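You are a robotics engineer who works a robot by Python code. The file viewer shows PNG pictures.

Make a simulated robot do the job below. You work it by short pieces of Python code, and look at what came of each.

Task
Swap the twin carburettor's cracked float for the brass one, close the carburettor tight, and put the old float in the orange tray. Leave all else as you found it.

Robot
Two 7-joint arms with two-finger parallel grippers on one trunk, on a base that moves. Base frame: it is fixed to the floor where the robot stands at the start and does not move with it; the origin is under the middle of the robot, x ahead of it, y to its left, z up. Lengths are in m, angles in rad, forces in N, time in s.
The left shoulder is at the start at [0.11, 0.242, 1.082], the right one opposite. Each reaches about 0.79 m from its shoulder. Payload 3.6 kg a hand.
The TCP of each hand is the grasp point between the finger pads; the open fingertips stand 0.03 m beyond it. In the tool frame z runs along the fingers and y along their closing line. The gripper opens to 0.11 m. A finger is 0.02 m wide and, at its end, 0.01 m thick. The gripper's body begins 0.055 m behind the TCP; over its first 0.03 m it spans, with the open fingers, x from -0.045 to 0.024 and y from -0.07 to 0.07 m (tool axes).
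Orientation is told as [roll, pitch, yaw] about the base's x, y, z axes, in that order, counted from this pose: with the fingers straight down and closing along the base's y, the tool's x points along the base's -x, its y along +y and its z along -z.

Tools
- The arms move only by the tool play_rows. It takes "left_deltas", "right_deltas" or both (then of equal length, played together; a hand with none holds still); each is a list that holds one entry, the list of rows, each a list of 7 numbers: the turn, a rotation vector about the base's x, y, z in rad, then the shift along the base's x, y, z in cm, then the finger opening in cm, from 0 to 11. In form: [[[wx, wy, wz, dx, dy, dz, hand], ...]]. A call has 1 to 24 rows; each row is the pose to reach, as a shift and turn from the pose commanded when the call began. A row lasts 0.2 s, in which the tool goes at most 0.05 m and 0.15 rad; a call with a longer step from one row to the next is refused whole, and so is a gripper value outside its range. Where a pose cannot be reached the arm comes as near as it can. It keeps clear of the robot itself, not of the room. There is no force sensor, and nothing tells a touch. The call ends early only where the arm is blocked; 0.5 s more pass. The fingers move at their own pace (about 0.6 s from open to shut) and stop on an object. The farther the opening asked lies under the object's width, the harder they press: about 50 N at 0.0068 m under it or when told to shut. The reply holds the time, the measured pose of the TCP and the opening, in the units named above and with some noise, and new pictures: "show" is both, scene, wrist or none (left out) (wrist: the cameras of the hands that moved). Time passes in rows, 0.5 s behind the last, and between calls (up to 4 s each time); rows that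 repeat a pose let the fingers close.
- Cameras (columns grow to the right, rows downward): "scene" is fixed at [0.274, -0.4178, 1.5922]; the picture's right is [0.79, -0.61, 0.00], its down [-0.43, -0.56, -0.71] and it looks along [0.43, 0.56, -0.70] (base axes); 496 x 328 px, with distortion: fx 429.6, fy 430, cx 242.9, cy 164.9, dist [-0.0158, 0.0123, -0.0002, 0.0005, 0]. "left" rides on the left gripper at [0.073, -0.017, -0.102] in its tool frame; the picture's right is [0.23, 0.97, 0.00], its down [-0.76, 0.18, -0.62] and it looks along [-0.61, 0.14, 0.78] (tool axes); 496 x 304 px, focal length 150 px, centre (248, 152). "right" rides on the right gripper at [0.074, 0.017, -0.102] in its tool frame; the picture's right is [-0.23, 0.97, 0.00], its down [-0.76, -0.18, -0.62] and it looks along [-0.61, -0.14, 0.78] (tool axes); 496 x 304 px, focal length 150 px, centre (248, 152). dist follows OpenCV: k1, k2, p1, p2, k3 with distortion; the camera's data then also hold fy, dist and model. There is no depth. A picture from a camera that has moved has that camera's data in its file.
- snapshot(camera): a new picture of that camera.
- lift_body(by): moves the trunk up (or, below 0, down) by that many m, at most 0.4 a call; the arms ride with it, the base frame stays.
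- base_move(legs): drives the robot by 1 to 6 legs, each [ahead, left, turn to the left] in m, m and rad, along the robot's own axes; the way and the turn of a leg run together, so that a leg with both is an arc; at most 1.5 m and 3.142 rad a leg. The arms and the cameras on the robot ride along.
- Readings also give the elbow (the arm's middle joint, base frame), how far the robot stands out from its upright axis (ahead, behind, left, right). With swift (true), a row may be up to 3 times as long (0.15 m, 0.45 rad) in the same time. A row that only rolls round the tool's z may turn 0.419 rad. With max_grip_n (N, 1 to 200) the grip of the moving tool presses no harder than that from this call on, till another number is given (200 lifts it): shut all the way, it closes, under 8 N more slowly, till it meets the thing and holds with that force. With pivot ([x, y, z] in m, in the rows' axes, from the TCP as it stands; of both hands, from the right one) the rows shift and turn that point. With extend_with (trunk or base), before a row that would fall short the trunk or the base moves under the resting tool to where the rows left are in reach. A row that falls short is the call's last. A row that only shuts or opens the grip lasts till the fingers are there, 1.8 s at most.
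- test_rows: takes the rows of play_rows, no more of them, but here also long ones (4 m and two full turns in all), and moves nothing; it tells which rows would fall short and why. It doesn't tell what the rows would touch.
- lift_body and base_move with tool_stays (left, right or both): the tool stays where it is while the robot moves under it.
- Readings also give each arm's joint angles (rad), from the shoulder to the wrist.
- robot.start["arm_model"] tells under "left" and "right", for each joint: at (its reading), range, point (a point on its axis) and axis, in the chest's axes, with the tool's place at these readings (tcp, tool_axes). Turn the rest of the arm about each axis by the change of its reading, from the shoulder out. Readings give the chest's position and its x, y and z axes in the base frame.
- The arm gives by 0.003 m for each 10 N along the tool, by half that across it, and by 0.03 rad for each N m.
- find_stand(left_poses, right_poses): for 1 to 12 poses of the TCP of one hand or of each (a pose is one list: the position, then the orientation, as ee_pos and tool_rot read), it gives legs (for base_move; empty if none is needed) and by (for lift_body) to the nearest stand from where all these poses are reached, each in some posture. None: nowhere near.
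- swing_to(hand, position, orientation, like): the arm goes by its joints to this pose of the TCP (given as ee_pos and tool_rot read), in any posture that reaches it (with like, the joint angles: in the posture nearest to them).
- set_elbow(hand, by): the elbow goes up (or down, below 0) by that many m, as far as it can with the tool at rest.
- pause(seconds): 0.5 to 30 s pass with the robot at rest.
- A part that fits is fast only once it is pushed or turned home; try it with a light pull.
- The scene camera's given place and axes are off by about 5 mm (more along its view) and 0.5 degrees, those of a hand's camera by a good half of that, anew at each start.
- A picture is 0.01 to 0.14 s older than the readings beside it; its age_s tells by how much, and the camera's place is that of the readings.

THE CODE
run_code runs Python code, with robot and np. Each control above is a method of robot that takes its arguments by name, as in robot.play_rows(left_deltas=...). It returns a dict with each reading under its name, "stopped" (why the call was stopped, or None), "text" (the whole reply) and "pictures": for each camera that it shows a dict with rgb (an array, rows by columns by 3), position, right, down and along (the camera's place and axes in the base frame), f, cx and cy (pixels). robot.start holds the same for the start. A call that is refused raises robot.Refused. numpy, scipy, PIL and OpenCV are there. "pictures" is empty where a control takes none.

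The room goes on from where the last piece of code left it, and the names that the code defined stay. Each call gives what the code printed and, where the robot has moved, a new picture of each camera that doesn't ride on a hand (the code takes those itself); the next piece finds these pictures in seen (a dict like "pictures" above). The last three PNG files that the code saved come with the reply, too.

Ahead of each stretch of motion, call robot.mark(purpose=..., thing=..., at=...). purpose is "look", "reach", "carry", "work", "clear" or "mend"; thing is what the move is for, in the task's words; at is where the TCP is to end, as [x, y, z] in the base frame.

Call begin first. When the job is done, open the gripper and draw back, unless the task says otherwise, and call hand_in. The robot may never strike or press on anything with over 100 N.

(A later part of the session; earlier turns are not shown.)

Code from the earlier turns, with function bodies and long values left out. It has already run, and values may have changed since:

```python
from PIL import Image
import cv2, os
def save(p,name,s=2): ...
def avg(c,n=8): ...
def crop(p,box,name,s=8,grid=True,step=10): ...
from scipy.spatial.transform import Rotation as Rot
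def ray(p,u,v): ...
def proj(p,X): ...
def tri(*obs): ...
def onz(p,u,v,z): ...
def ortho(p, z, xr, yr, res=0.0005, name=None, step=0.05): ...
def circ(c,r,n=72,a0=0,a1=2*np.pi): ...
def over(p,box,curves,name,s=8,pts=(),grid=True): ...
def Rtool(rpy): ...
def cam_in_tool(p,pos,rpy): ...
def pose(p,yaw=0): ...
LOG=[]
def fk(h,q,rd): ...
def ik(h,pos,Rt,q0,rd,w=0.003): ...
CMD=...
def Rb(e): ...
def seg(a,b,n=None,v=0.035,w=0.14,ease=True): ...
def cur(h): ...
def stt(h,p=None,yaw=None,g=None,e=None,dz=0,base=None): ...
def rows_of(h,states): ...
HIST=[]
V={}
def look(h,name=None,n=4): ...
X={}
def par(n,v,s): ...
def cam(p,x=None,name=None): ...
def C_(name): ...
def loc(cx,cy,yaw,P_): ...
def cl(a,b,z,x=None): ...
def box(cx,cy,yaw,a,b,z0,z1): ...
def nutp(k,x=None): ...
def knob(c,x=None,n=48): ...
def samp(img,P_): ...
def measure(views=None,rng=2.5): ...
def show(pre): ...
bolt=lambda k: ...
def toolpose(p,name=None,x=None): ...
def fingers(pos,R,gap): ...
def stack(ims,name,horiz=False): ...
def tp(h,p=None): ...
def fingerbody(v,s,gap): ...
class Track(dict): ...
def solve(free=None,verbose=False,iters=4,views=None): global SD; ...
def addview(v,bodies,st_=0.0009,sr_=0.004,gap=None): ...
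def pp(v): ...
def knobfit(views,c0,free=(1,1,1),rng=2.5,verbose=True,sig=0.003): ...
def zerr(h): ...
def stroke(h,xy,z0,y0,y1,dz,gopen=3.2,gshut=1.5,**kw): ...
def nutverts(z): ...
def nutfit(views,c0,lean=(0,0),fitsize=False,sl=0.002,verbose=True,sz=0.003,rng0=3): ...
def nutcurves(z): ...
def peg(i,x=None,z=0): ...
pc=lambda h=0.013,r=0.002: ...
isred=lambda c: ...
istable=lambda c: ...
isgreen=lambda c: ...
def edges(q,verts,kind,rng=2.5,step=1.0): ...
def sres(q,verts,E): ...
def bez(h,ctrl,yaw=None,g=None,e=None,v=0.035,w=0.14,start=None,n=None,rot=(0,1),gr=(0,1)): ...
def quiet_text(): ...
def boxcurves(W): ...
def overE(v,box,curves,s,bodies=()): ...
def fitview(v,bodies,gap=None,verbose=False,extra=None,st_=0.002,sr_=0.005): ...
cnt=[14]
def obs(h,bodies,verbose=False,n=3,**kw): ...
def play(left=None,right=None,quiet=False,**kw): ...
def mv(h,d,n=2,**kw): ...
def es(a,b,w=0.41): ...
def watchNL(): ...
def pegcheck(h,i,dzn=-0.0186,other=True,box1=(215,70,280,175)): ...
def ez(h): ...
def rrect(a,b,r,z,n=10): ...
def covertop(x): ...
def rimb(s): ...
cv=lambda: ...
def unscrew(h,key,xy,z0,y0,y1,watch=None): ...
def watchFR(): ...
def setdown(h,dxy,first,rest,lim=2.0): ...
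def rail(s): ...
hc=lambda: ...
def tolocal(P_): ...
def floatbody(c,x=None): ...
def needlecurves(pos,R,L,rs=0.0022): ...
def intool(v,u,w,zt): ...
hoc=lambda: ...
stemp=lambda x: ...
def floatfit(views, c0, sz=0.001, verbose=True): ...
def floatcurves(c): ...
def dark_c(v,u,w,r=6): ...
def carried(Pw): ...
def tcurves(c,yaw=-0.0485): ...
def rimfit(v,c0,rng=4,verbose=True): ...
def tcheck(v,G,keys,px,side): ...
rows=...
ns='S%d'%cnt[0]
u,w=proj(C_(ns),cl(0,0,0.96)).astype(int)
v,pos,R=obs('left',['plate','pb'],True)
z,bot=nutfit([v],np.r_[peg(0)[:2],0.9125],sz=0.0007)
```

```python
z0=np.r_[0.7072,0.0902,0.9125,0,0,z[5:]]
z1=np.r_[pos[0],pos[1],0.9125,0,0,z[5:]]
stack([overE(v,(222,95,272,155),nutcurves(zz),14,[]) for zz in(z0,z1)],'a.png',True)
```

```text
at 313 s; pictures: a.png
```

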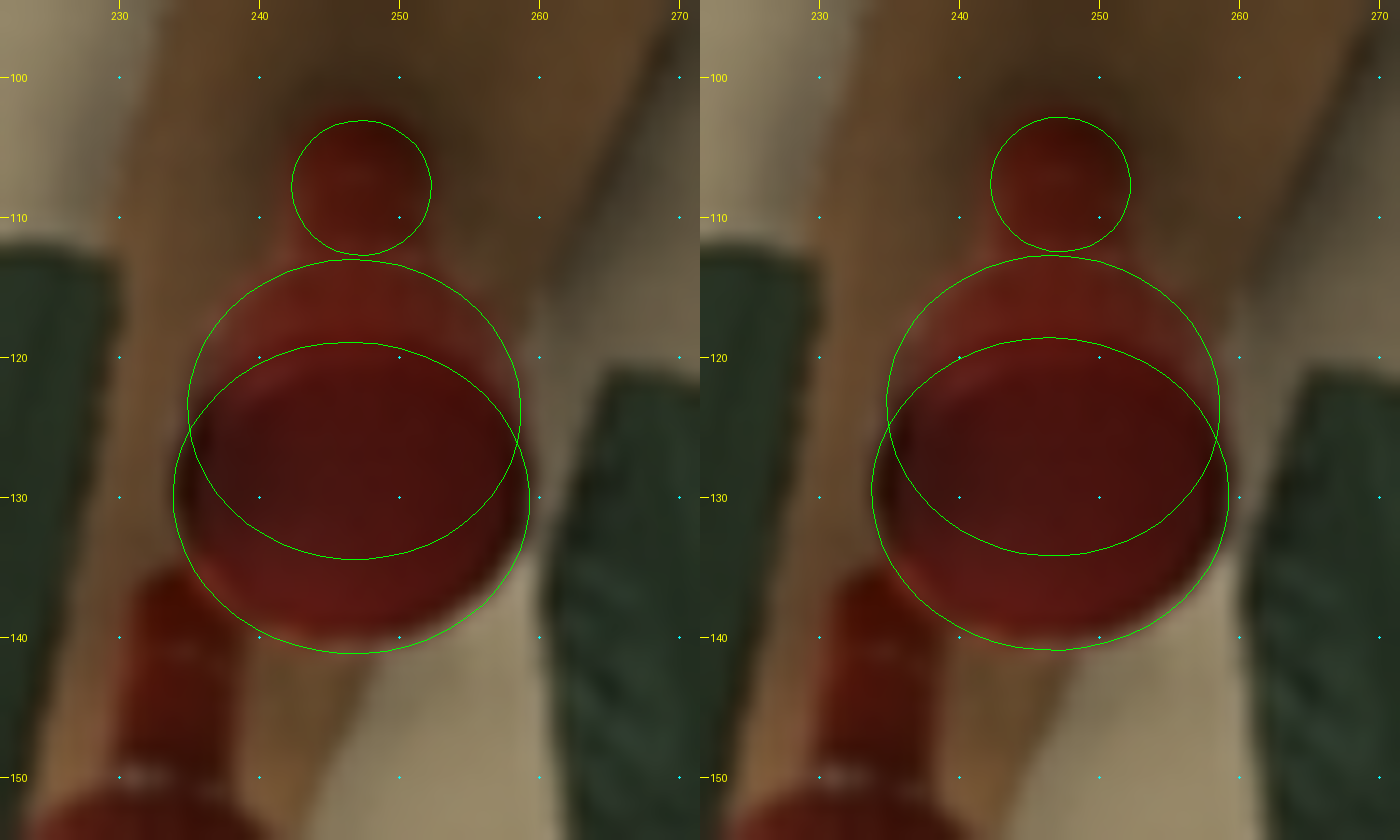

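```python
play(left=[stt('left',g=1.5)])
robot.mark(purpose='carry',thing='red nut: to the far-left stud',at=[0.5995,0.0776,1.0225])
c=CMD['left']['p']
rows=bez('left',[[c[0],c[1],1.02],[c[0]-0.01,c[1],1.09],[0.61,0.0776,1.08],[0.5995,0.0776,1.07],[0.5995,0.0776,1.0335]],yaw=1.2,v=0.035,w=0.36,rot=(0.15,0.92))
for r in rows: print(r[0].round(3),round(r[1][2],2))
play(left=rows,swift=True)
def studcheck(h,k,zt=0.0177,scene=True,extra=(),box=(215,70,280,160)):
    v,pos,R=obs(h,['plate','pb','cv','TL','TR']+list(extra),True)
    z,bot=nutfit([v],pos+R@[0,0,zt],sz=0.0004); s=np.r_[nutp(k)[:2],0.955]
    print('top in tool',(R.T@(z[:3]-pos)*1000).round(1),'bot',(R.T@(bot-pos)*1000).round(1),'| stud-bot',((s-bot)*1000).round(1))
    cs=nutcurves(z)+[np.array([np.r_[s[:2],0.9455],s]),circ(np.r_[s[:2],0.9455],0.0035)]
    ims=[over(C_(v),box,cs,None,10)]
    if scene:
        cnt[0]+=1; ns='S%d'%cnt[0]; look('scene',ns,6); u,w=proj(C_(ns),s+[0,0,0.02]).astype(int)
        ims.append(over(C_(ns),(u-15,w-22,u+15,w+23),cs,None,20,grid=False))
    stack(ims,'a.png',True); crop(V[v],box,'b.png',10); return v,z,bot
v,z,bot=studcheck('left','FL')
```

```text
t313.4 left cmd [0.7075 0.0873 0.9305] yaw -1.500 err mm [-1.4  0.2  1.5] rot [0.001 0.004 0.001] gap 0.0234 q7 0.374
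[0.707 0.087 0.943] -1.5
[0.707 0.087 0.957] -1.5
[0.706 0.087 0.973] -1.38
[0.703 0.087 0.992] -1.1
[0.699 0.087 1.012] -0.79
[0.69  0.086 1.033] -0.45
[0.676 0.085 1.052] -0.1
[0.657 0.083 1.064] 0.24
[0.637 0.081 1.07 ] 0.56
[0.619 0.079 1.068] 0.84
[0.606 0.078 1.059] 1.08
[0.6   0.078 1.046] 1.2
[0.6   0.078 1.034] 1.2
t316.5 left cmd [0.5995 0.0776 1.0335] yaw 1.200 err mm [-0.6 -0.6  0.3] rot [-0.006  0.004 -0.001] gap 0.0234 q7 2.85
L109 plate 47 0.03/0.09 | L109 pb 190 -0.08/0.17 | L109 cv 251 0.14/0.46 | L109 TL 116 -0.42/0.50 | L109 TR 16 -0.12/0.13 | 
L109 true tcp [0.5983 0.0766 1.0335] vs cmd mm [-1.2 -1.   0. ] vs given mm [ 0.8 -1.1 -0.5] rot [-0.0043  0.0028 -0.0041]
nut ['L109'] top [0.5984 0.0763 1.0158] bottom [0.5976 0.0767 0.9598] lean mm [-0.8  0.3] rs,L [0.0061 0.056 ] [80, 36]
top in tool [ 0.2 -0.2 17.7] bot [-0.1  0.6 73.7] | stud-bot [ 1.3  1.4 -4.8]
at 316 s; pictures: scene, a.png, b.png
```

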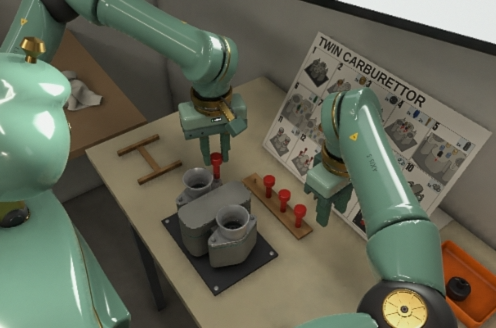

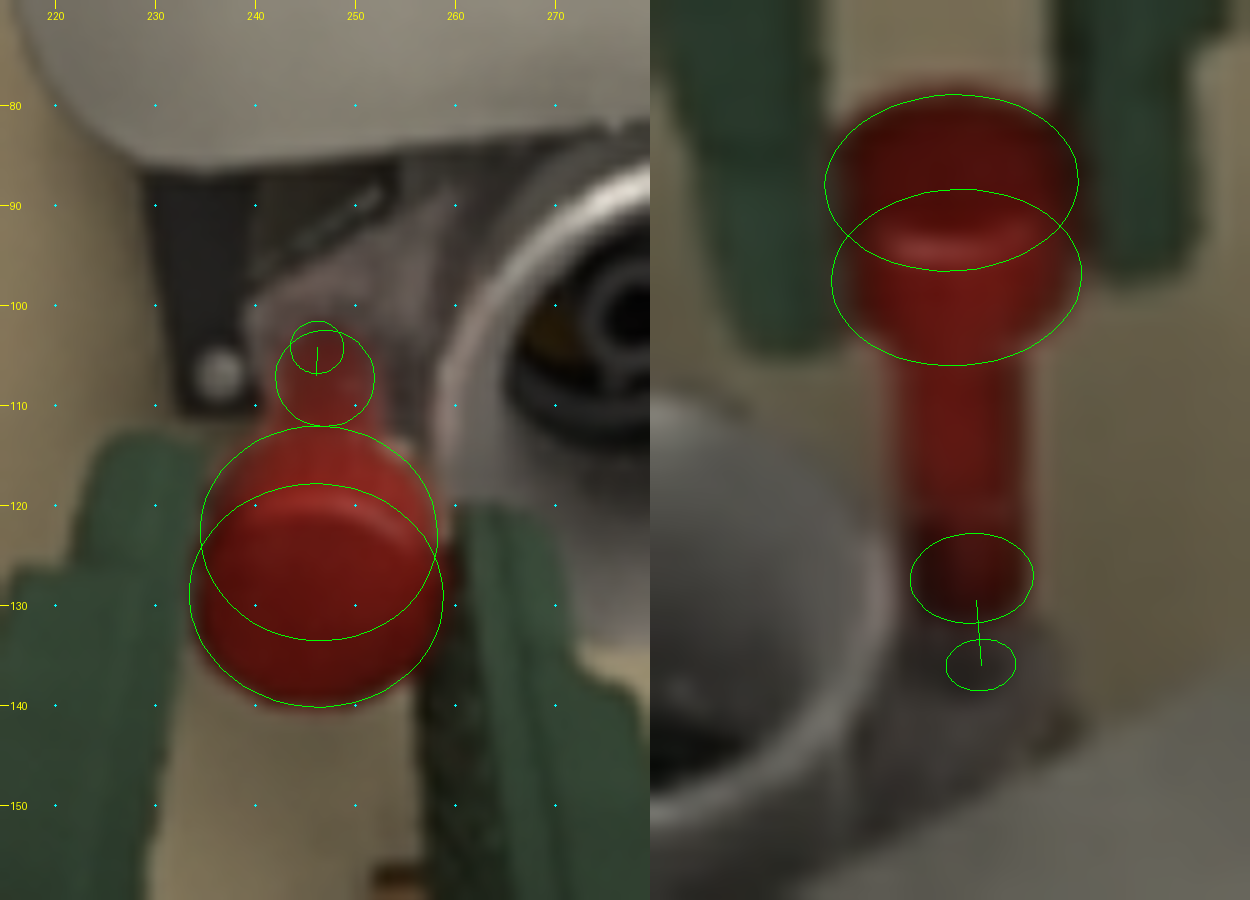

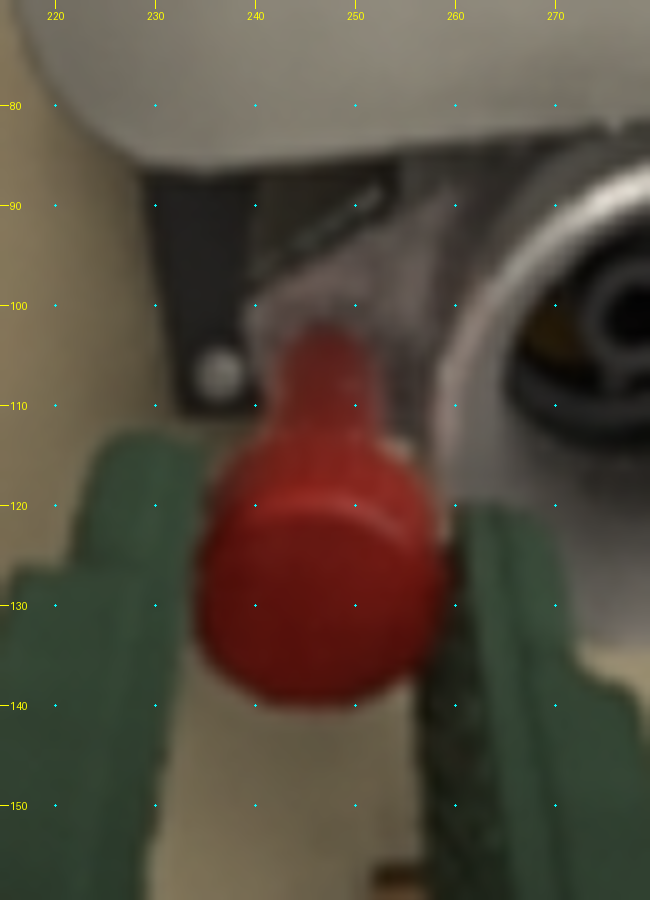

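```python
s=np.r_[nutp('FL')[:2],0.955]
z2,b2=nutfit(['L109','S110'],z[:3],sz=0.001); print(((s-b2)*1000).round(1))
z3,b3=nutfit(['S110'],z[:3],lean=z[3:5],sz=0.0004); print(((s-b3)*1000).round(1))
V['L109b']=V['L109']; r=fitview('L109b',['plate','pb'],verbose=True)
z4,b4=nutfit(['L109b'],r[0]+r[1]@[0,0,0.0177],sz=0.0004); print(((s-b4)*1000).round(1))
```

```text
nut ['L109', 'S110'] top [0.5982 0.0762 1.0163] bottom [0.5975 0.0767 0.9603] lean mm [-0.7  0.5] rs,L [0.0061 0.056 ] [81, 36, 27, 41]
[ 1.3  1.4 -5.3]
nut ['S110'] top [0.5978 0.0774 1.0157] bottom [0.5983 0.0779 0.9597] lean mm [0.5 0.5] rs,L [0.0061 0.056 ] [26, 39]
[ 0.5  0.2 -4.7]
L109b plate 47 0.04/0.06 | L109b pb 191 -0.11/0.17 | 
L109b true tcp [0.5982 0.077  1.0342] vs cmd mm [-1.3 -0.6  0.7] vs given mm [ 0.7 -0.7  0.1] rot [-0.0052  0.0032 -0.0034]
nut ['L109b'] top [0.5983 0.0767 1.0165] bottom [0.5975 0.077  0.9605] lean mm [-0.8  0.3] rs,L [0.0061 0.056 ] [80, 36]
[ 1.4  1.1 -5.5]
at 316 s; pictures: none, as the robot has not moved
```

```python
ok=setdown('left',(0.0012,0.001),0.0115,0)
v,z,bot=studcheck('left','FL')
```

```text
t317.7 left cmd [0.6007 0.0786 1.022 ] yaw 1.200 err mm [-1.7 -0.1  1.4] rot [-0.003  0.002 -0.002] gap 0.0234 q7 2.848
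ez 0.4 1.3
L111 plate 45 -0.03/0.15 | L111 pb 194 -0.06/0.15 | L111 cv 286 0.11/0.29 | L111 TL 112 -0.57/0.64 | 
L111 true tcp [0.5974 0.0771 1.0241] vs cmd mm [-3.3 -1.5  2.1] vs given mm [-1.6 -1.2  0.9] rot [ 0.0006 -0.0034 -0.0044]
nut ['L111'] top [0.5975 0.077  1.0064] bottom [0.5989 0.0775 0.9504] lean mm [1.4 0.5] rs,L [0.0061 0.056 ] [81, 36]
top in tool [ 0.1 -0.1 17.7] bot [-0.8 -1.  73.8] | stud-bot [-0.   0.6  4.6]
at 318 s; pictures: scene, a.png, b.png
```

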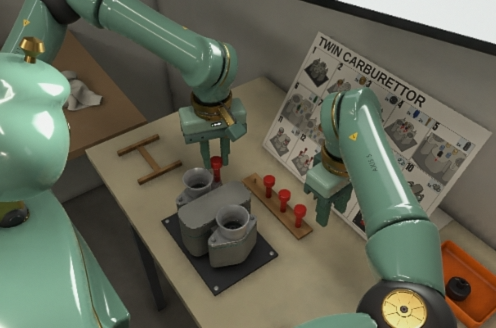

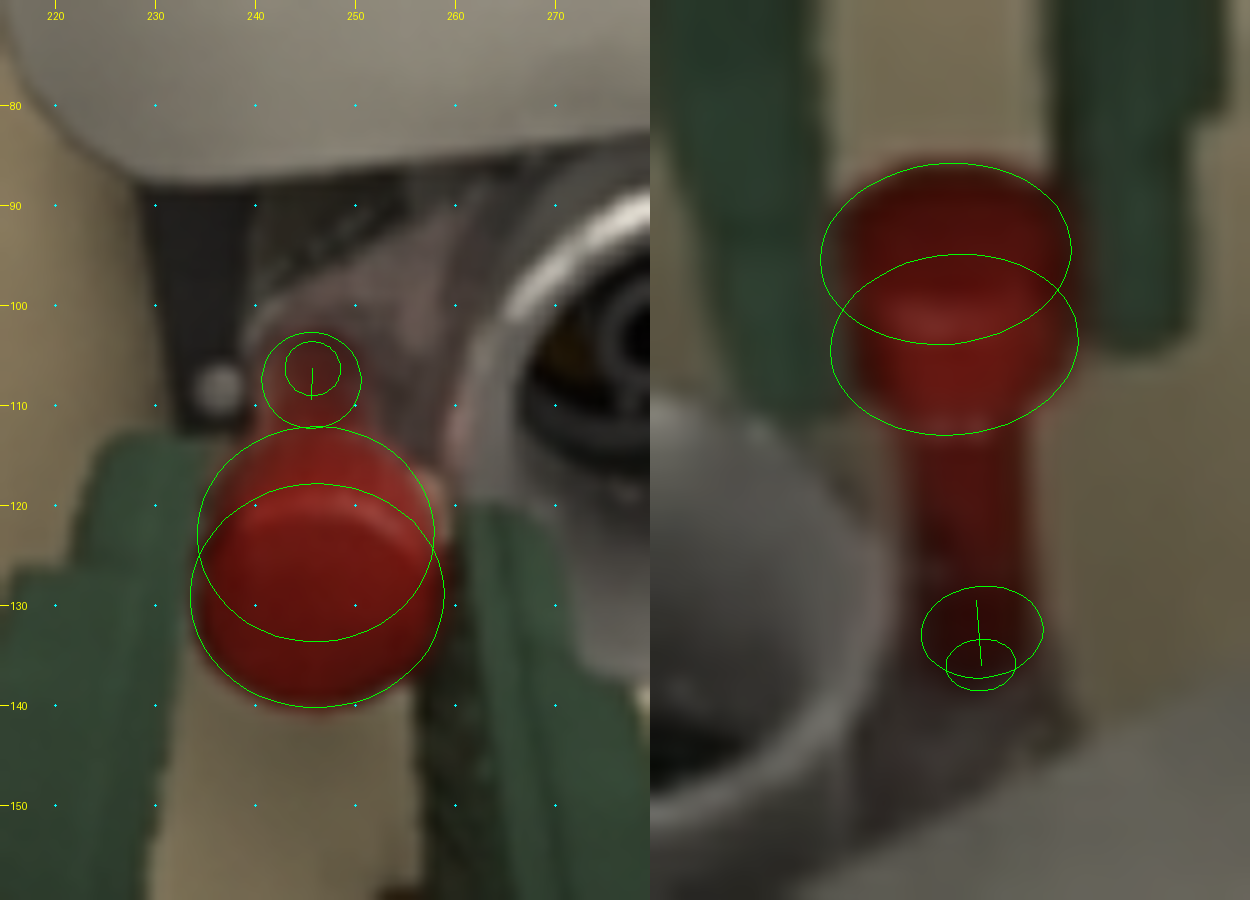

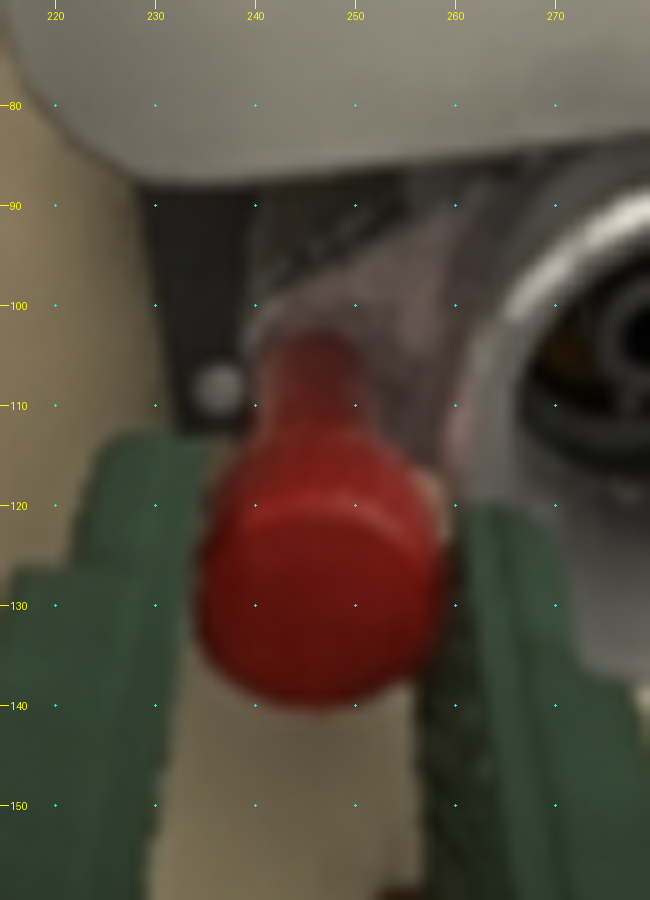

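```python
robot.mark(purpose='work',thing='far-left red nut: screw on',at=[0.6003,0.0782,1.019])
a=stt('left',[0.6003,0.0782,1.0212]); b=stt('left',yaw=-4.6,dz=-0.001,base=a)
play(left=[a]+es(a,b)); print('ez',round(ez('left'),1))
v,pos,R=obs('left',['plate','pb','cv'],True)
z,bot=nutfit([v],pos+R@[0,0,0.0177],sz=0.0007)
mv('left',[0,0,0.006]); print('ez',round(ez('left'),1))
v2,pos2,R2=obs('left',['plate','pb','cv'],True)
stack([crop(V[w],(215,70,280,160),None,10) for w in(v,v2)],'a.png',True)
```

```text
t321.6 left cmd [0.6003 0.0782 1.0202] yaw -4.600 err mm [-2.8 -0.3  2.5] rot [ 0.002  0.002 -0.003] gap 0.0234 q7 -2.272
ez 2.3
L113 plate 90 0.04/0.08 | L113 pb 151 -0.00/0.20 | L113 cv 344 -0.00/0.29 | 
L113 true tcp [0.5989 0.0768 1.0222] vs cmd mm [-1.4 -1.4  2. ] vs given mm [ 1.  -1.2 -0. ] rot [ 0.0082 -0.001  -0.006 ]
nut ['L113'] top [0.5991 0.0775 1.0033] bottom [0.5996 0.0779 0.9473] lean mm [0.5 0.4] rs,L [0.0061 0.056 ] [78, 37]
t322.1 left cmd [0.6003 0.0782 1.0262] yaw -4.600 err mm [-2.8 -0.3 -3.5] rot [ 0.002  0.002 -0.003] gap 0.0234 q7 -2.271
ez -3.7
L114 plate 90 0.04/0.08 | L114 pb 152 0.02/0.18 | L114 cv 348 0.01/0.30 | 
L114 true tcp [0.5989 0.0769 1.0223] vs cmd mm [-1.4 -1.3 -3.9] vs given mm [ 0.9 -1.2  0. ] rot [ 0.0079 -0.0006 -0.005 ]
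at 322 s; pictures: scene, a.png
```

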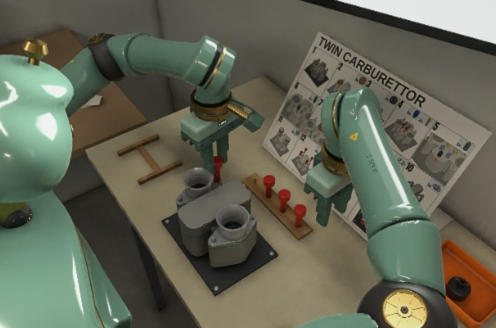

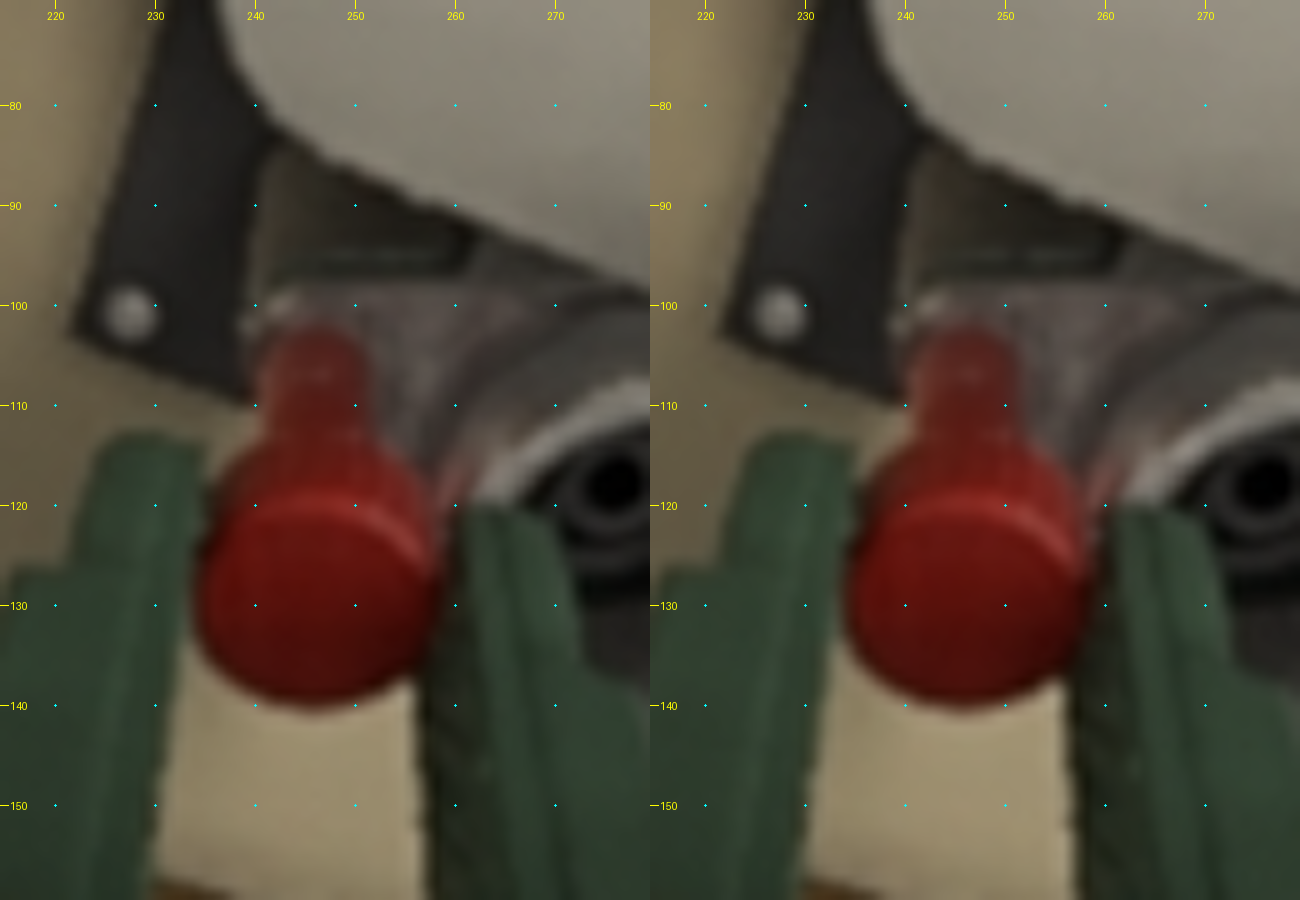

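```python
xy=(0.6003,0.0782)
for i in range(3):
    e=stroke('left',xy,1.0215-0.001*i,1.2,-4.6,-0.001)
    if HIST[-1][5][2]>0.008: print('lag'); break
v,pos,R=obs('left',['plate','pb','cv'],True)
z,bot=nutfit([v],pos+R@[0,0,0.0177],sz=0.002)
```

```text
t330.3 left cmd [0.6003 0.0782 1.0205] yaw -4.600 err mm [-2.2 -0.3  0.7] rot [-0.002  0.001 -0.003] gap 0.0234 q7 -2.285
cam err [-2.5  0.4  1.9]
t338.6 left cmd [0.6003 0.0782 1.0195] yaw -4.600 err mm [-1.6  1.3  0.8] rot [-0.001  0.002 -0.002] gap 0.0235 q7 -2.276
cam err [-1.8  0.3  0.8]
t346.7 left cmd [0.6003 0.0782 1.0185] yaw -4.600 err mm [-1.4 -0.1  0.8] rot [-0.001  0.001 -0.003] gap 0.023 q7 -2.272
cam err [-2.8  0.   1.4]
L115 plate 88 0.04/0.08 | L115 pb 156 -0.04/0.22 | L115 cv 351 0.01/0.30 | 
L115 true tcp [0.599  0.0765 1.0193] vs cmd mm [-1.3 -1.7  0.8] vs given mm [ 1.4 -1.7 -0.6] rot [ 0.0028 -0.0013 -0.0043]
nut ['L115'] top [0.599  0.0775 1.0009] bottom [0.5996 0.0778 0.9449] lean mm [0.5 0.4] rs,L [0.0061 0.056 ] [79, 37]
at 347 s; pictures: scene
```

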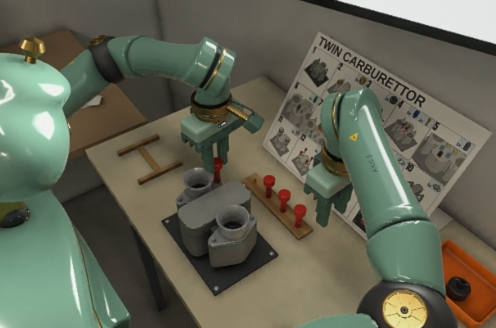

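```python
def regrip(h,xy,z0,y0):
    a=stt(h,g=3.2); b=stt(h,[xy[0],xy[1],z0],yaw=y0,base=a)
    play(**{h:[a]+es(a,b)},quiet=True)
def turn(h,dy,dz=0,shut=False):
    a=stt(h,g=1.5); b=stt(h,yaw=a[1][2]+dy,dz=dz,base=a)
    play(**{h:([a] if shut else [])+es(a,b)}); return HIST[-1][5][2]
robot.mark(purpose='work',thing='far-left red nut: tighten',at=[0.6003,0.0782,1.0185])
regrip('left',xy,1.019,1.2)
for i in range(4):
    lag=turn('left',-1.4,-0.00015,shut=i==0)
    if lag>0.005: break
```

```text
t352.4 left cmd [0.6003 0.0782 1.0188] yaw -0.200 err mm [ 0.2 -0.8 -0.8] rot [ 0.005  0.002 -0.003] gap 0.0232 q7 1.672
t353.8 left cmd [0.6003 0.0782 1.0187] yaw -1.600 err mm [-0.9  0.   0.7] rot [-0.    -0.002 -0.002] gap 0.0232 q7 0.559
t355.2 left cmd [0.6003 0.0782 1.0185] yaw -3.000 err mm [0.2 0.5 0.1] rot [0.001 0.    0.01 ] gap 0.0232 q7 -0.681
at 355 s; pictures: scene
```

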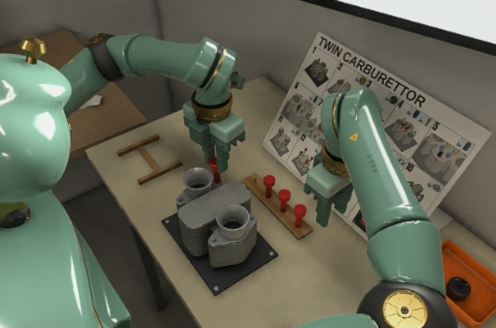

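```python
def lagm(h,n=4):
    o=[]
    for i in range(n):
        p=robot.snapshot(camera=h)['pictures'][h]; p['cam']=h
        R=toolpose(p)[1]; o.append((Rot.from_matrix(R)*Rot.from_matrix(Rb(CMD[h]['e']).as_matrix()@np.diag([-1,1,-1])).inv()).as_rotvec()[2])
    return np.array(o).round(4)
r=robot.snapshot(camera='left'); print([k for k in r if 'left' in k], r.get('left_tool_rot'))
va=look('left','tA',4)
turn('left',-0.7)
vb=look('left','tB',4)
stack([crop(V[w],(225,95,270,145),None,16) for w in('tA','tB')],'a.png',True)
```

```text
[] None
t356.3 left cmd [0.6003 0.0782 1.0185] yaw -3.700 err mm [-0.1  0.3 -0. ] rot [-0.001  0.003  0.002] gap 0.0232 q7 -1.367
at 356 s; pictures: scene, a.png
```

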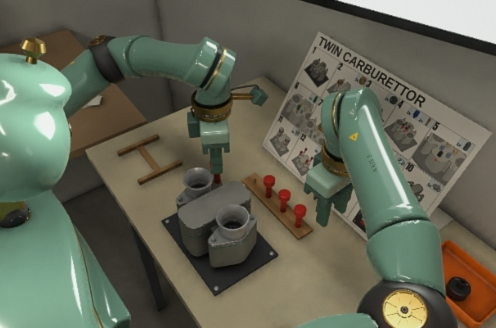

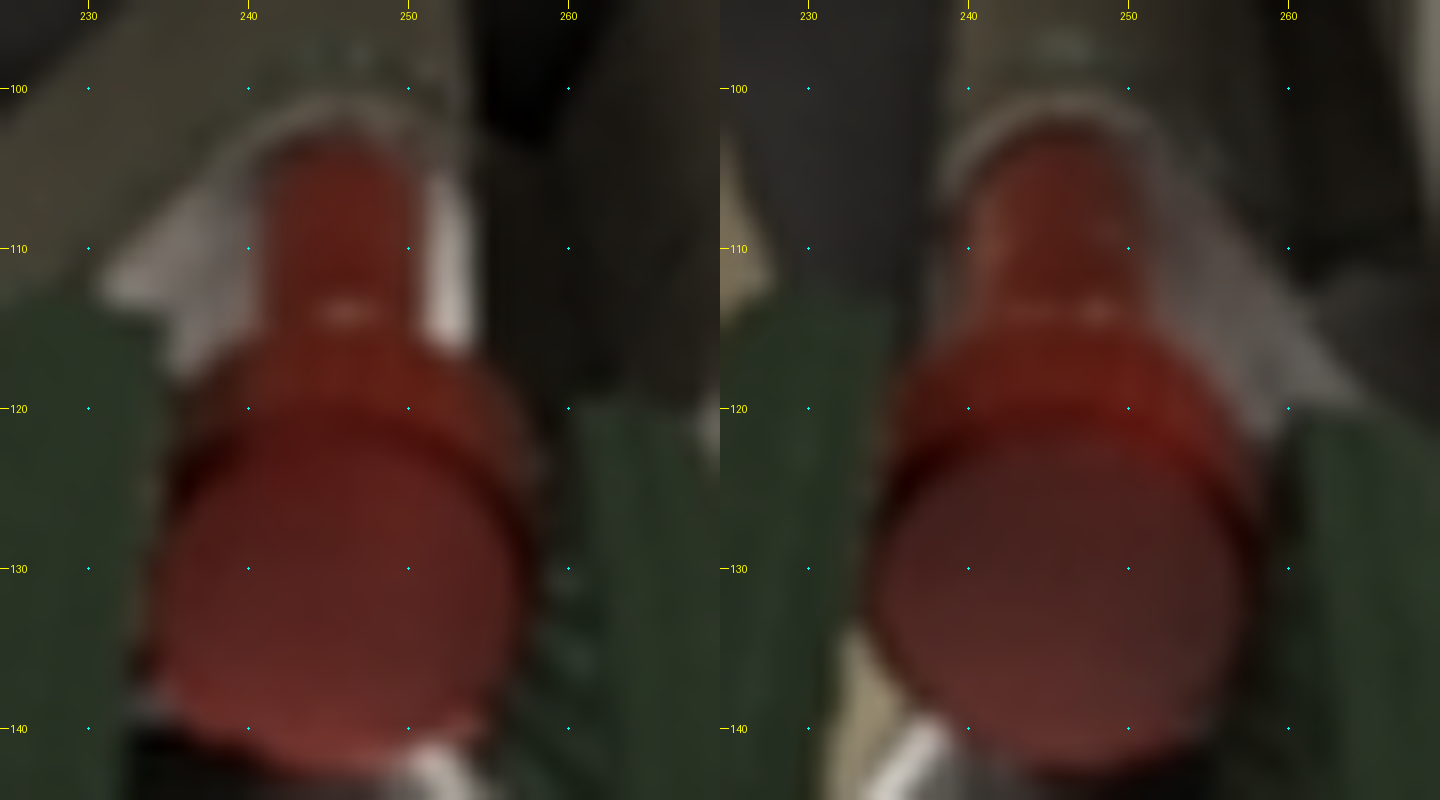

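```python
def lagv(v):
    p=V[v]; R=toolpose(p)[1]; return (Rot.from_matrix(R)*Rot.from_matrix(Rb(p['cmd'][1]).as_matrix()@np.diag([-1,1,-1])).inv()).as_rotvec().round(4)
for w in('L109','L111','L113','L114','L115','tA','tB'): print(w,V[w]['cmd'][1][2].round(2),lagv(w))
for hh in HIST:
    if hh[3]==1.5 and hh[1][2]>1.0 and hh[1][2]<1.03: print(hh[0],hh[1].round(4),round(hh[2][2],2),hh[4].round(1),hh[5].round(4),hh[6])
print(LOG[-1]['text'])
```

```text
L109 1.2 [-0.0039  0.0066 -0.0009]
L111 1.2 [-0.0031  0.0028 -0.0034]
L113 -4.6 [ 0.006   0.001  -0.0039]
L114 -4.6 [ 0.0061  0.0015 -0.0037]
L115 -4.6 [-0.0005  0.0006 -0.0018]
tA -3.0 [-0.0035  0.001   0.0076]
tB -3.7 [-0.0009  0.0048  0.0034]
left [0.5992 0.0775 1.0197] 0.55 [-1.1  0.5  0. ] [-0.0005  0.0009  0.003 ] 0.0233
left [0.5992 0.0775 1.0237] 0.55 [-1.1  0.5 -4. ] [0.0012 0.0019 0.001 ] 0.0233
left [0.5995 0.0776 1.0225] 1.1 [-0.8 -0.2 -3.8] [-0.0027 -0.0009  0.004 ] 0.0235
left [0.5997 0.0776 1.0238] 1.1 [-1.5 -0.4 -2.5] [ 0.0009 -0.0005  0.001 ] 0.0233
left [0.5997 0.0776 1.0246] 1.1 [-1.3 -0.1 -3.1] [-0.0053  0.0027  0.002 ] 0.0233
left [0.5988 0.0776 1.0262] 1.2 [-1.5  0.6  0.8] [ 0.0034 -0.0024  0.003 ] 0.0229
left [0.5163 0.0827 1.0186] 0.55 [-2.5 -1.4  0.3] [-0.0014  0.0003  0.006 ] 0.0235
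left [0.5163 0.0827 1.0195] 0.55 [-0.7 -0.4 -0.7] [ 0.001  -0.0017  0.004 ] 0.0235
left [0.5163 0.0827 1.0204] 0.55 [-1.4 -0.8 -1.7] [ 0.0005 -0.0009 -0.004 ] 0.023
left [0.5163 0.0827 1.0258] 0.55 [-1.1  0.2 -5.4] [-0.0045 -0.0004  0.005 ] 0.0235
left [0.5163 0.0827 1.0267] 0.55 [-2.5 -0.7  1. ] [0.0007 0.0028 0.001 ] 0.0235
right [ 0.5101 -0.0325  1.0194] 0.65 [-1.7 -0.5  5.3] [-0.0022 -0.0054 -0.005 ] 0.0234
right [ 0.5101 -0.0325  1.0203] 0.65 [0.2 0.3 1.3] [-0.0008 -0.0006 -0.001 ] 0.0234
right [ 0.5101 -0.0325  1.0212] 0.65 [-1.2  0.1  0.9] [-0.0022 -0.0004  0.001 ] 0.023
right [ 0.5101 -0.0325  1.0266] 0.65 [-1.  -0.3 -3.9] [-0.0022  0.0046  0.001 ] 0.0234
right [ 0.5101 -0.0325  1.0275] 0.65 [-1.4  0.2 -0.6] [-0.0032 -0.0024  0.003 ] 0.0232
right [ 0.5936 -0.0361  1.0194] 0.5 [ 0.1 -1.4  0.1] [-0.0008 -0.0027  0.005 ] 0.0234
right [ 0.5936 -0.0361  1.0203] 0.5 [-0.7 -1.   0. ] [ 0.0011 -0.004   0.008 ] 0.0233
right [ 0.5936 -0.0361  1.0212] 0.5 [-0.2 -2.1  0.8] [-0.0012 -0.0041  0.004 ] 0.0234
right [ 0.5936 -0.0361  1.0221] 0.5 [-0.9 -0.4  0.2] [-0.0026 -0.0014  0.002 ] 0.0235
right [ 0.5936 -0.0361  1.0275] 0.5 [-1.3 -1.2 -0.2] [-0.004 -0.001  0.004] 0.0234
left [0.6007 0.0786 1.022 ] 1.2 [-1.7 -0.1  1.4] [-0.0034  0.0024 -0.002 ] 0.0234
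left [0.6003 0.0782 1.0202] -4.6 [-2.8 -0.3  2.5] [ 0.0018  0.0022 -0.0032] 0.0234
left [0.6003 0.0782 1.0262] -4.6 [-2.8 -0.3 -3.5] [ 0.0018  0.0022 -0.0032] 0.0234
left [0.6003 0.0782 1.0205] -4.6 [-2.2 -0.3  0.7] [-0.0021  0.0008 -0.0032] 0.0234
left [0.6003 0.0782 1.0195] -4.6 [-1.6  1.3  0.8] [-0.0012  0.0019 -0.0022] 0.0235
left [0.6003 0.0782 1.0185] -4.6 [-1.4 -0.1  0.8] [-0.0011  0.0009 -0.0032] 0.023
left [0.6003 0.0782 1.0188] -0.2 [ 0.2 -0.8 -0.8] [ 0.0045  0.0021 -0.003 ] 0.0232
left [0.6003 0.0782 1.0187] -1.6 [-0.9  0.   0.7] [-0.0001 -0.002  -0.002 ] 0.0232
left [0.6003 0.0782 1.0185] -3.0 [0.2 0.5 0.1] [0.001  0.0001 0.01  ] 0.0232
left [0.6003 0.0782 1.0185] -3.7 [-0.1  0.3 -0. ] [-0.0015  0.0033  0.0018] 0.0232
clock: 356.3
left_ee_pos: [0.6002, 0.0785, 1.0185]
left_tool_rot: [0.003, -0.002, 2.585]
left_finger_gap: 0.0232
left_joint angles: [1.922, 0.428, -1.281, 1.827, 2.642, -2.374, -1.367]
left_elbow: [0.5331, 0.3461, 1.1196]
right_ee_pos: [0.6871, -0.1407, 1.0107]
right_tool_rot: [0.002, 0.004, 1.58]
right_finger_gap: 0.0358
right_joint angles: [2.164, 0.511, -1.695, 1.536, -1.941, 2.0, 1.913]
right_elbow: [0.5122, -0.3682, 1.1764]
left joints allow a turn about the tool's z of: [1.92, -5.411]
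trunk travel left (down, up): [-0.2, 0.563]
robot x, y, heading: [0.133, 0.0016, -0.002]
stands out: [0.612, 0.276, 0.41, 0.438]
chest position: [0.2227, 0.0002, 1.0878]
chest axes: [[0.9682, 0.0001, -0.2503], [-0.0001, 1.0, 0.0002], [0.2503, -0.0001, 0.9682]]
at 356 s; pictures: none, as the robot has not moved
```

```python
for w in('tA','tB'):
    V[w]['cam']='left'
    r=fitview(w,['plate','pb','cv','hb'],verbose=True)
    c=knobfit([w],np.r_[nutp('FL')[:2],1.0017],(0,0,1),rng=4)
for w in('L113','L115','L4','L5','L6','L7'):
    print(w,V[w]['cmd'][0].round(4) if 'cmd' in V[w] else None, V[w]['cmd'][1].round(2) if 'cmd' in V[w] else None); pp(w)
    c=knobfit([w],np.r_[nutp('FL')[:2],1.0025],(0,0,1),rng=4)
stack([Image.fromarray(V[w]['rgb']).resize((992,608)) for w in('tA','tB')],'a.png')
```

```text
tA plate 177 0.09/0.21 | tA pb 175 -0.04/0.26 | tA cv 119 0.03/0.12 | tA hb 94 -0.10/0.12 | 
tA true tcp [0.6014 0.0778 1.0194] vs cmd mm [ 1.1 -0.4  0.9] vs given mm [ 2.   0.1 -0.3] rot [0.0063 0.0005 0.011 ]
knob ['tA'] [0.5988 0.0781 1.003 ] d mm [0.   0.   1.33] [63]
tB plate 186 0.05/0.16 | tB pb 107 0.11/0.23 | tB cv 215 -0.04/0.19 | tB hb 186 -0.13/0.14 | 
tB true tcp [0.6006 0.0763 1.0187] vs cmd mm [ 0.3 -1.9  0.2] vs given mm [ 2.5 -1.4 -0.6] rot [0.0051 0.0017 0.004 ]
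knob ['tB'] [0.5988 0.0781 1.001 ] d mm [ 0.    0.   -0.66] [57]
L113 [0.6003 0.0782 1.0202] [ 0.   0.  -4.6]
L113 true tcp [0.5989 0.0768 1.0222] vs cmd mm [-1.4 -1.4  2. ] vs given mm [ 1.  -1.2 -0. ] rot [ 0.0082 -0.001  -0.006 ]
knob ['L113'] [0.5988 0.0781 1.0024] d mm [ 0.    0.   -0.11] [62]
L115 [0.6003 0.0782 1.0185] [ 0.   0.  -4.6]
L115 true tcp [0.599  0.0765 1.0193] vs cmd mm [-1.3 -1.7  0.8] vs given mm [ 1.4 -1.7 -0.6] rot [ 0.0028 -0.0013 -0.0043]
knob ['L115'] [0.5988 0.0781 1.    ] d mm [ 0.    0.   -2.49] [61]
L4 [0.5968 0.074  1.036 ] [ 0.    0.   -4.75]
L4 true tcp [0.5946 0.0735 1.0373] vs cmd mm [-2.2 -0.5  1.3] vs given mm [0. 0. 0.] rot [0.0021 0.0017 0.0028]
knob ['L4'] [0.5988 0.0781 1.0025] d mm [0.   0.   0.02] [71]
L5 [0.5992 0.0772 1.0185] [ 0.    0.   -4.75]
L5 true tcp [0.5988 0.0777 1.0204] vs cmd mm [-0.4  0.5  1.9] vs given mm [0. 0. 0.] rot [-0.0027 -0.0026  0.004 ]
knob ['L5'] [0.5988 0.0781 1.0018] d mm [ 0.    0.   -0.71] [74]
L6 [0.5992 0.0772 1.0185] [ 0.    0.   -4.75]
L6 true tcp [0.599  0.0773 1.0203] vs cmd mm [-0.2  0.1  1.8] vs given mm [ 0.1 -0.4 -0.1] rot [-0.0054 -0.0039  0.0048]
knob ['L6'] [0.5988 0.0781 1.0009] d mm [ 0.    0.   -1.57] [72]
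L7 [0.5992 0.0775 1.0197] [0.   0.   0.55]
L7 true tcp [0.5974 0.0776 1.02  ] vs cmd mm [-1.8  0.1  0.3] vs given mm [-0.5 -0.2  0.6] rot [ 0.0001 -0.0029  0.0012]
knob ['L7'] [0.5988 0.0781 1.0015] d mm [ 0.    0.   -1.01] [61]
at 356 s; pictures: a.png
```

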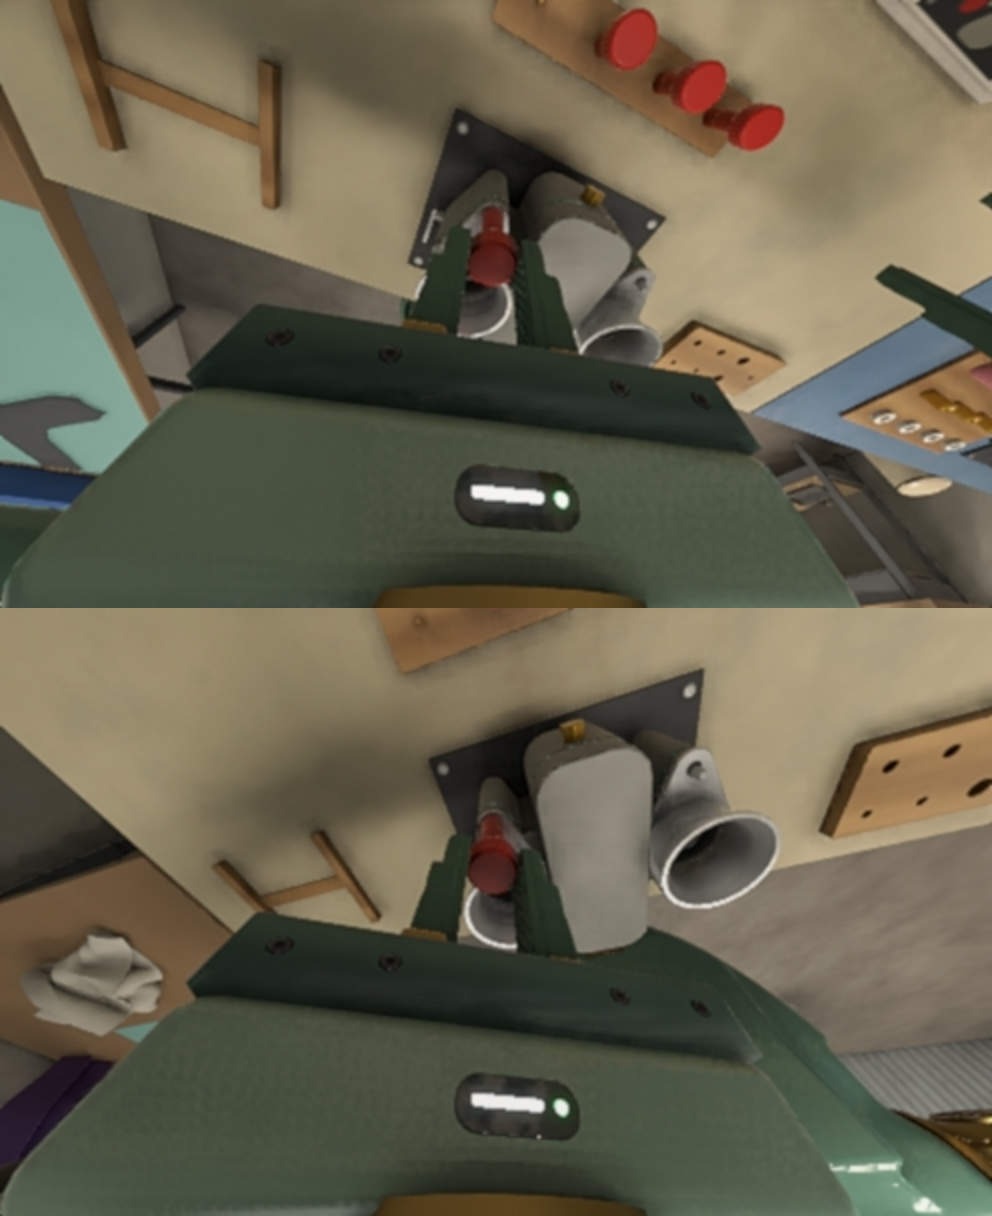

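```python
def avgf(h,n):
    A=[robot.snapshot(camera=h)['pictures'][h]['rgb'].astype(np.float32) for i in range(n)]
    return np.mean(A,0),np.std(A,0)
A,Sd=avgf('left',24); print(Sd[100:140,235:258].mean())
def enh(A,box,s=20,gain=8):
    x0,y0,x1,y1=box; Y=A@np.array([.299,.587,.114]); hp=Y-cv2.GaussianBlur(Y,(0,0),1.5)
    a=np.clip(128+gain*4*hp[y0:y1,x0:x1],0,255).astype(np.uint8)
    b=np.clip(A[y0:y1,x0:x1]*2,0,255).astype(np.uint8)
    return stack([Image.fromarray(cv2.resize(a,None,fx=s,fy=s,interpolation=cv2.INTER_CUBIC)).convert('RGB'),Image.fromarray(cv2.resize(b,None,fx=s,fy=s,interpolation=cv2.INTER_CUBIC))],None,True)
enh(A,(228,98,266,146)).save('a.png'); AB=A
enh(V['L113']['rgb'].astype(np.float32),(228,98,266,146),gain=4).save('b.png')
enh(V['tA']['rgb'].astype(np.float32),(285,0,400,85),s=7,gain=4).save('c.png')
```

```text
2.028174
at 356 s; pictures: a.png, b.png, c.png
```

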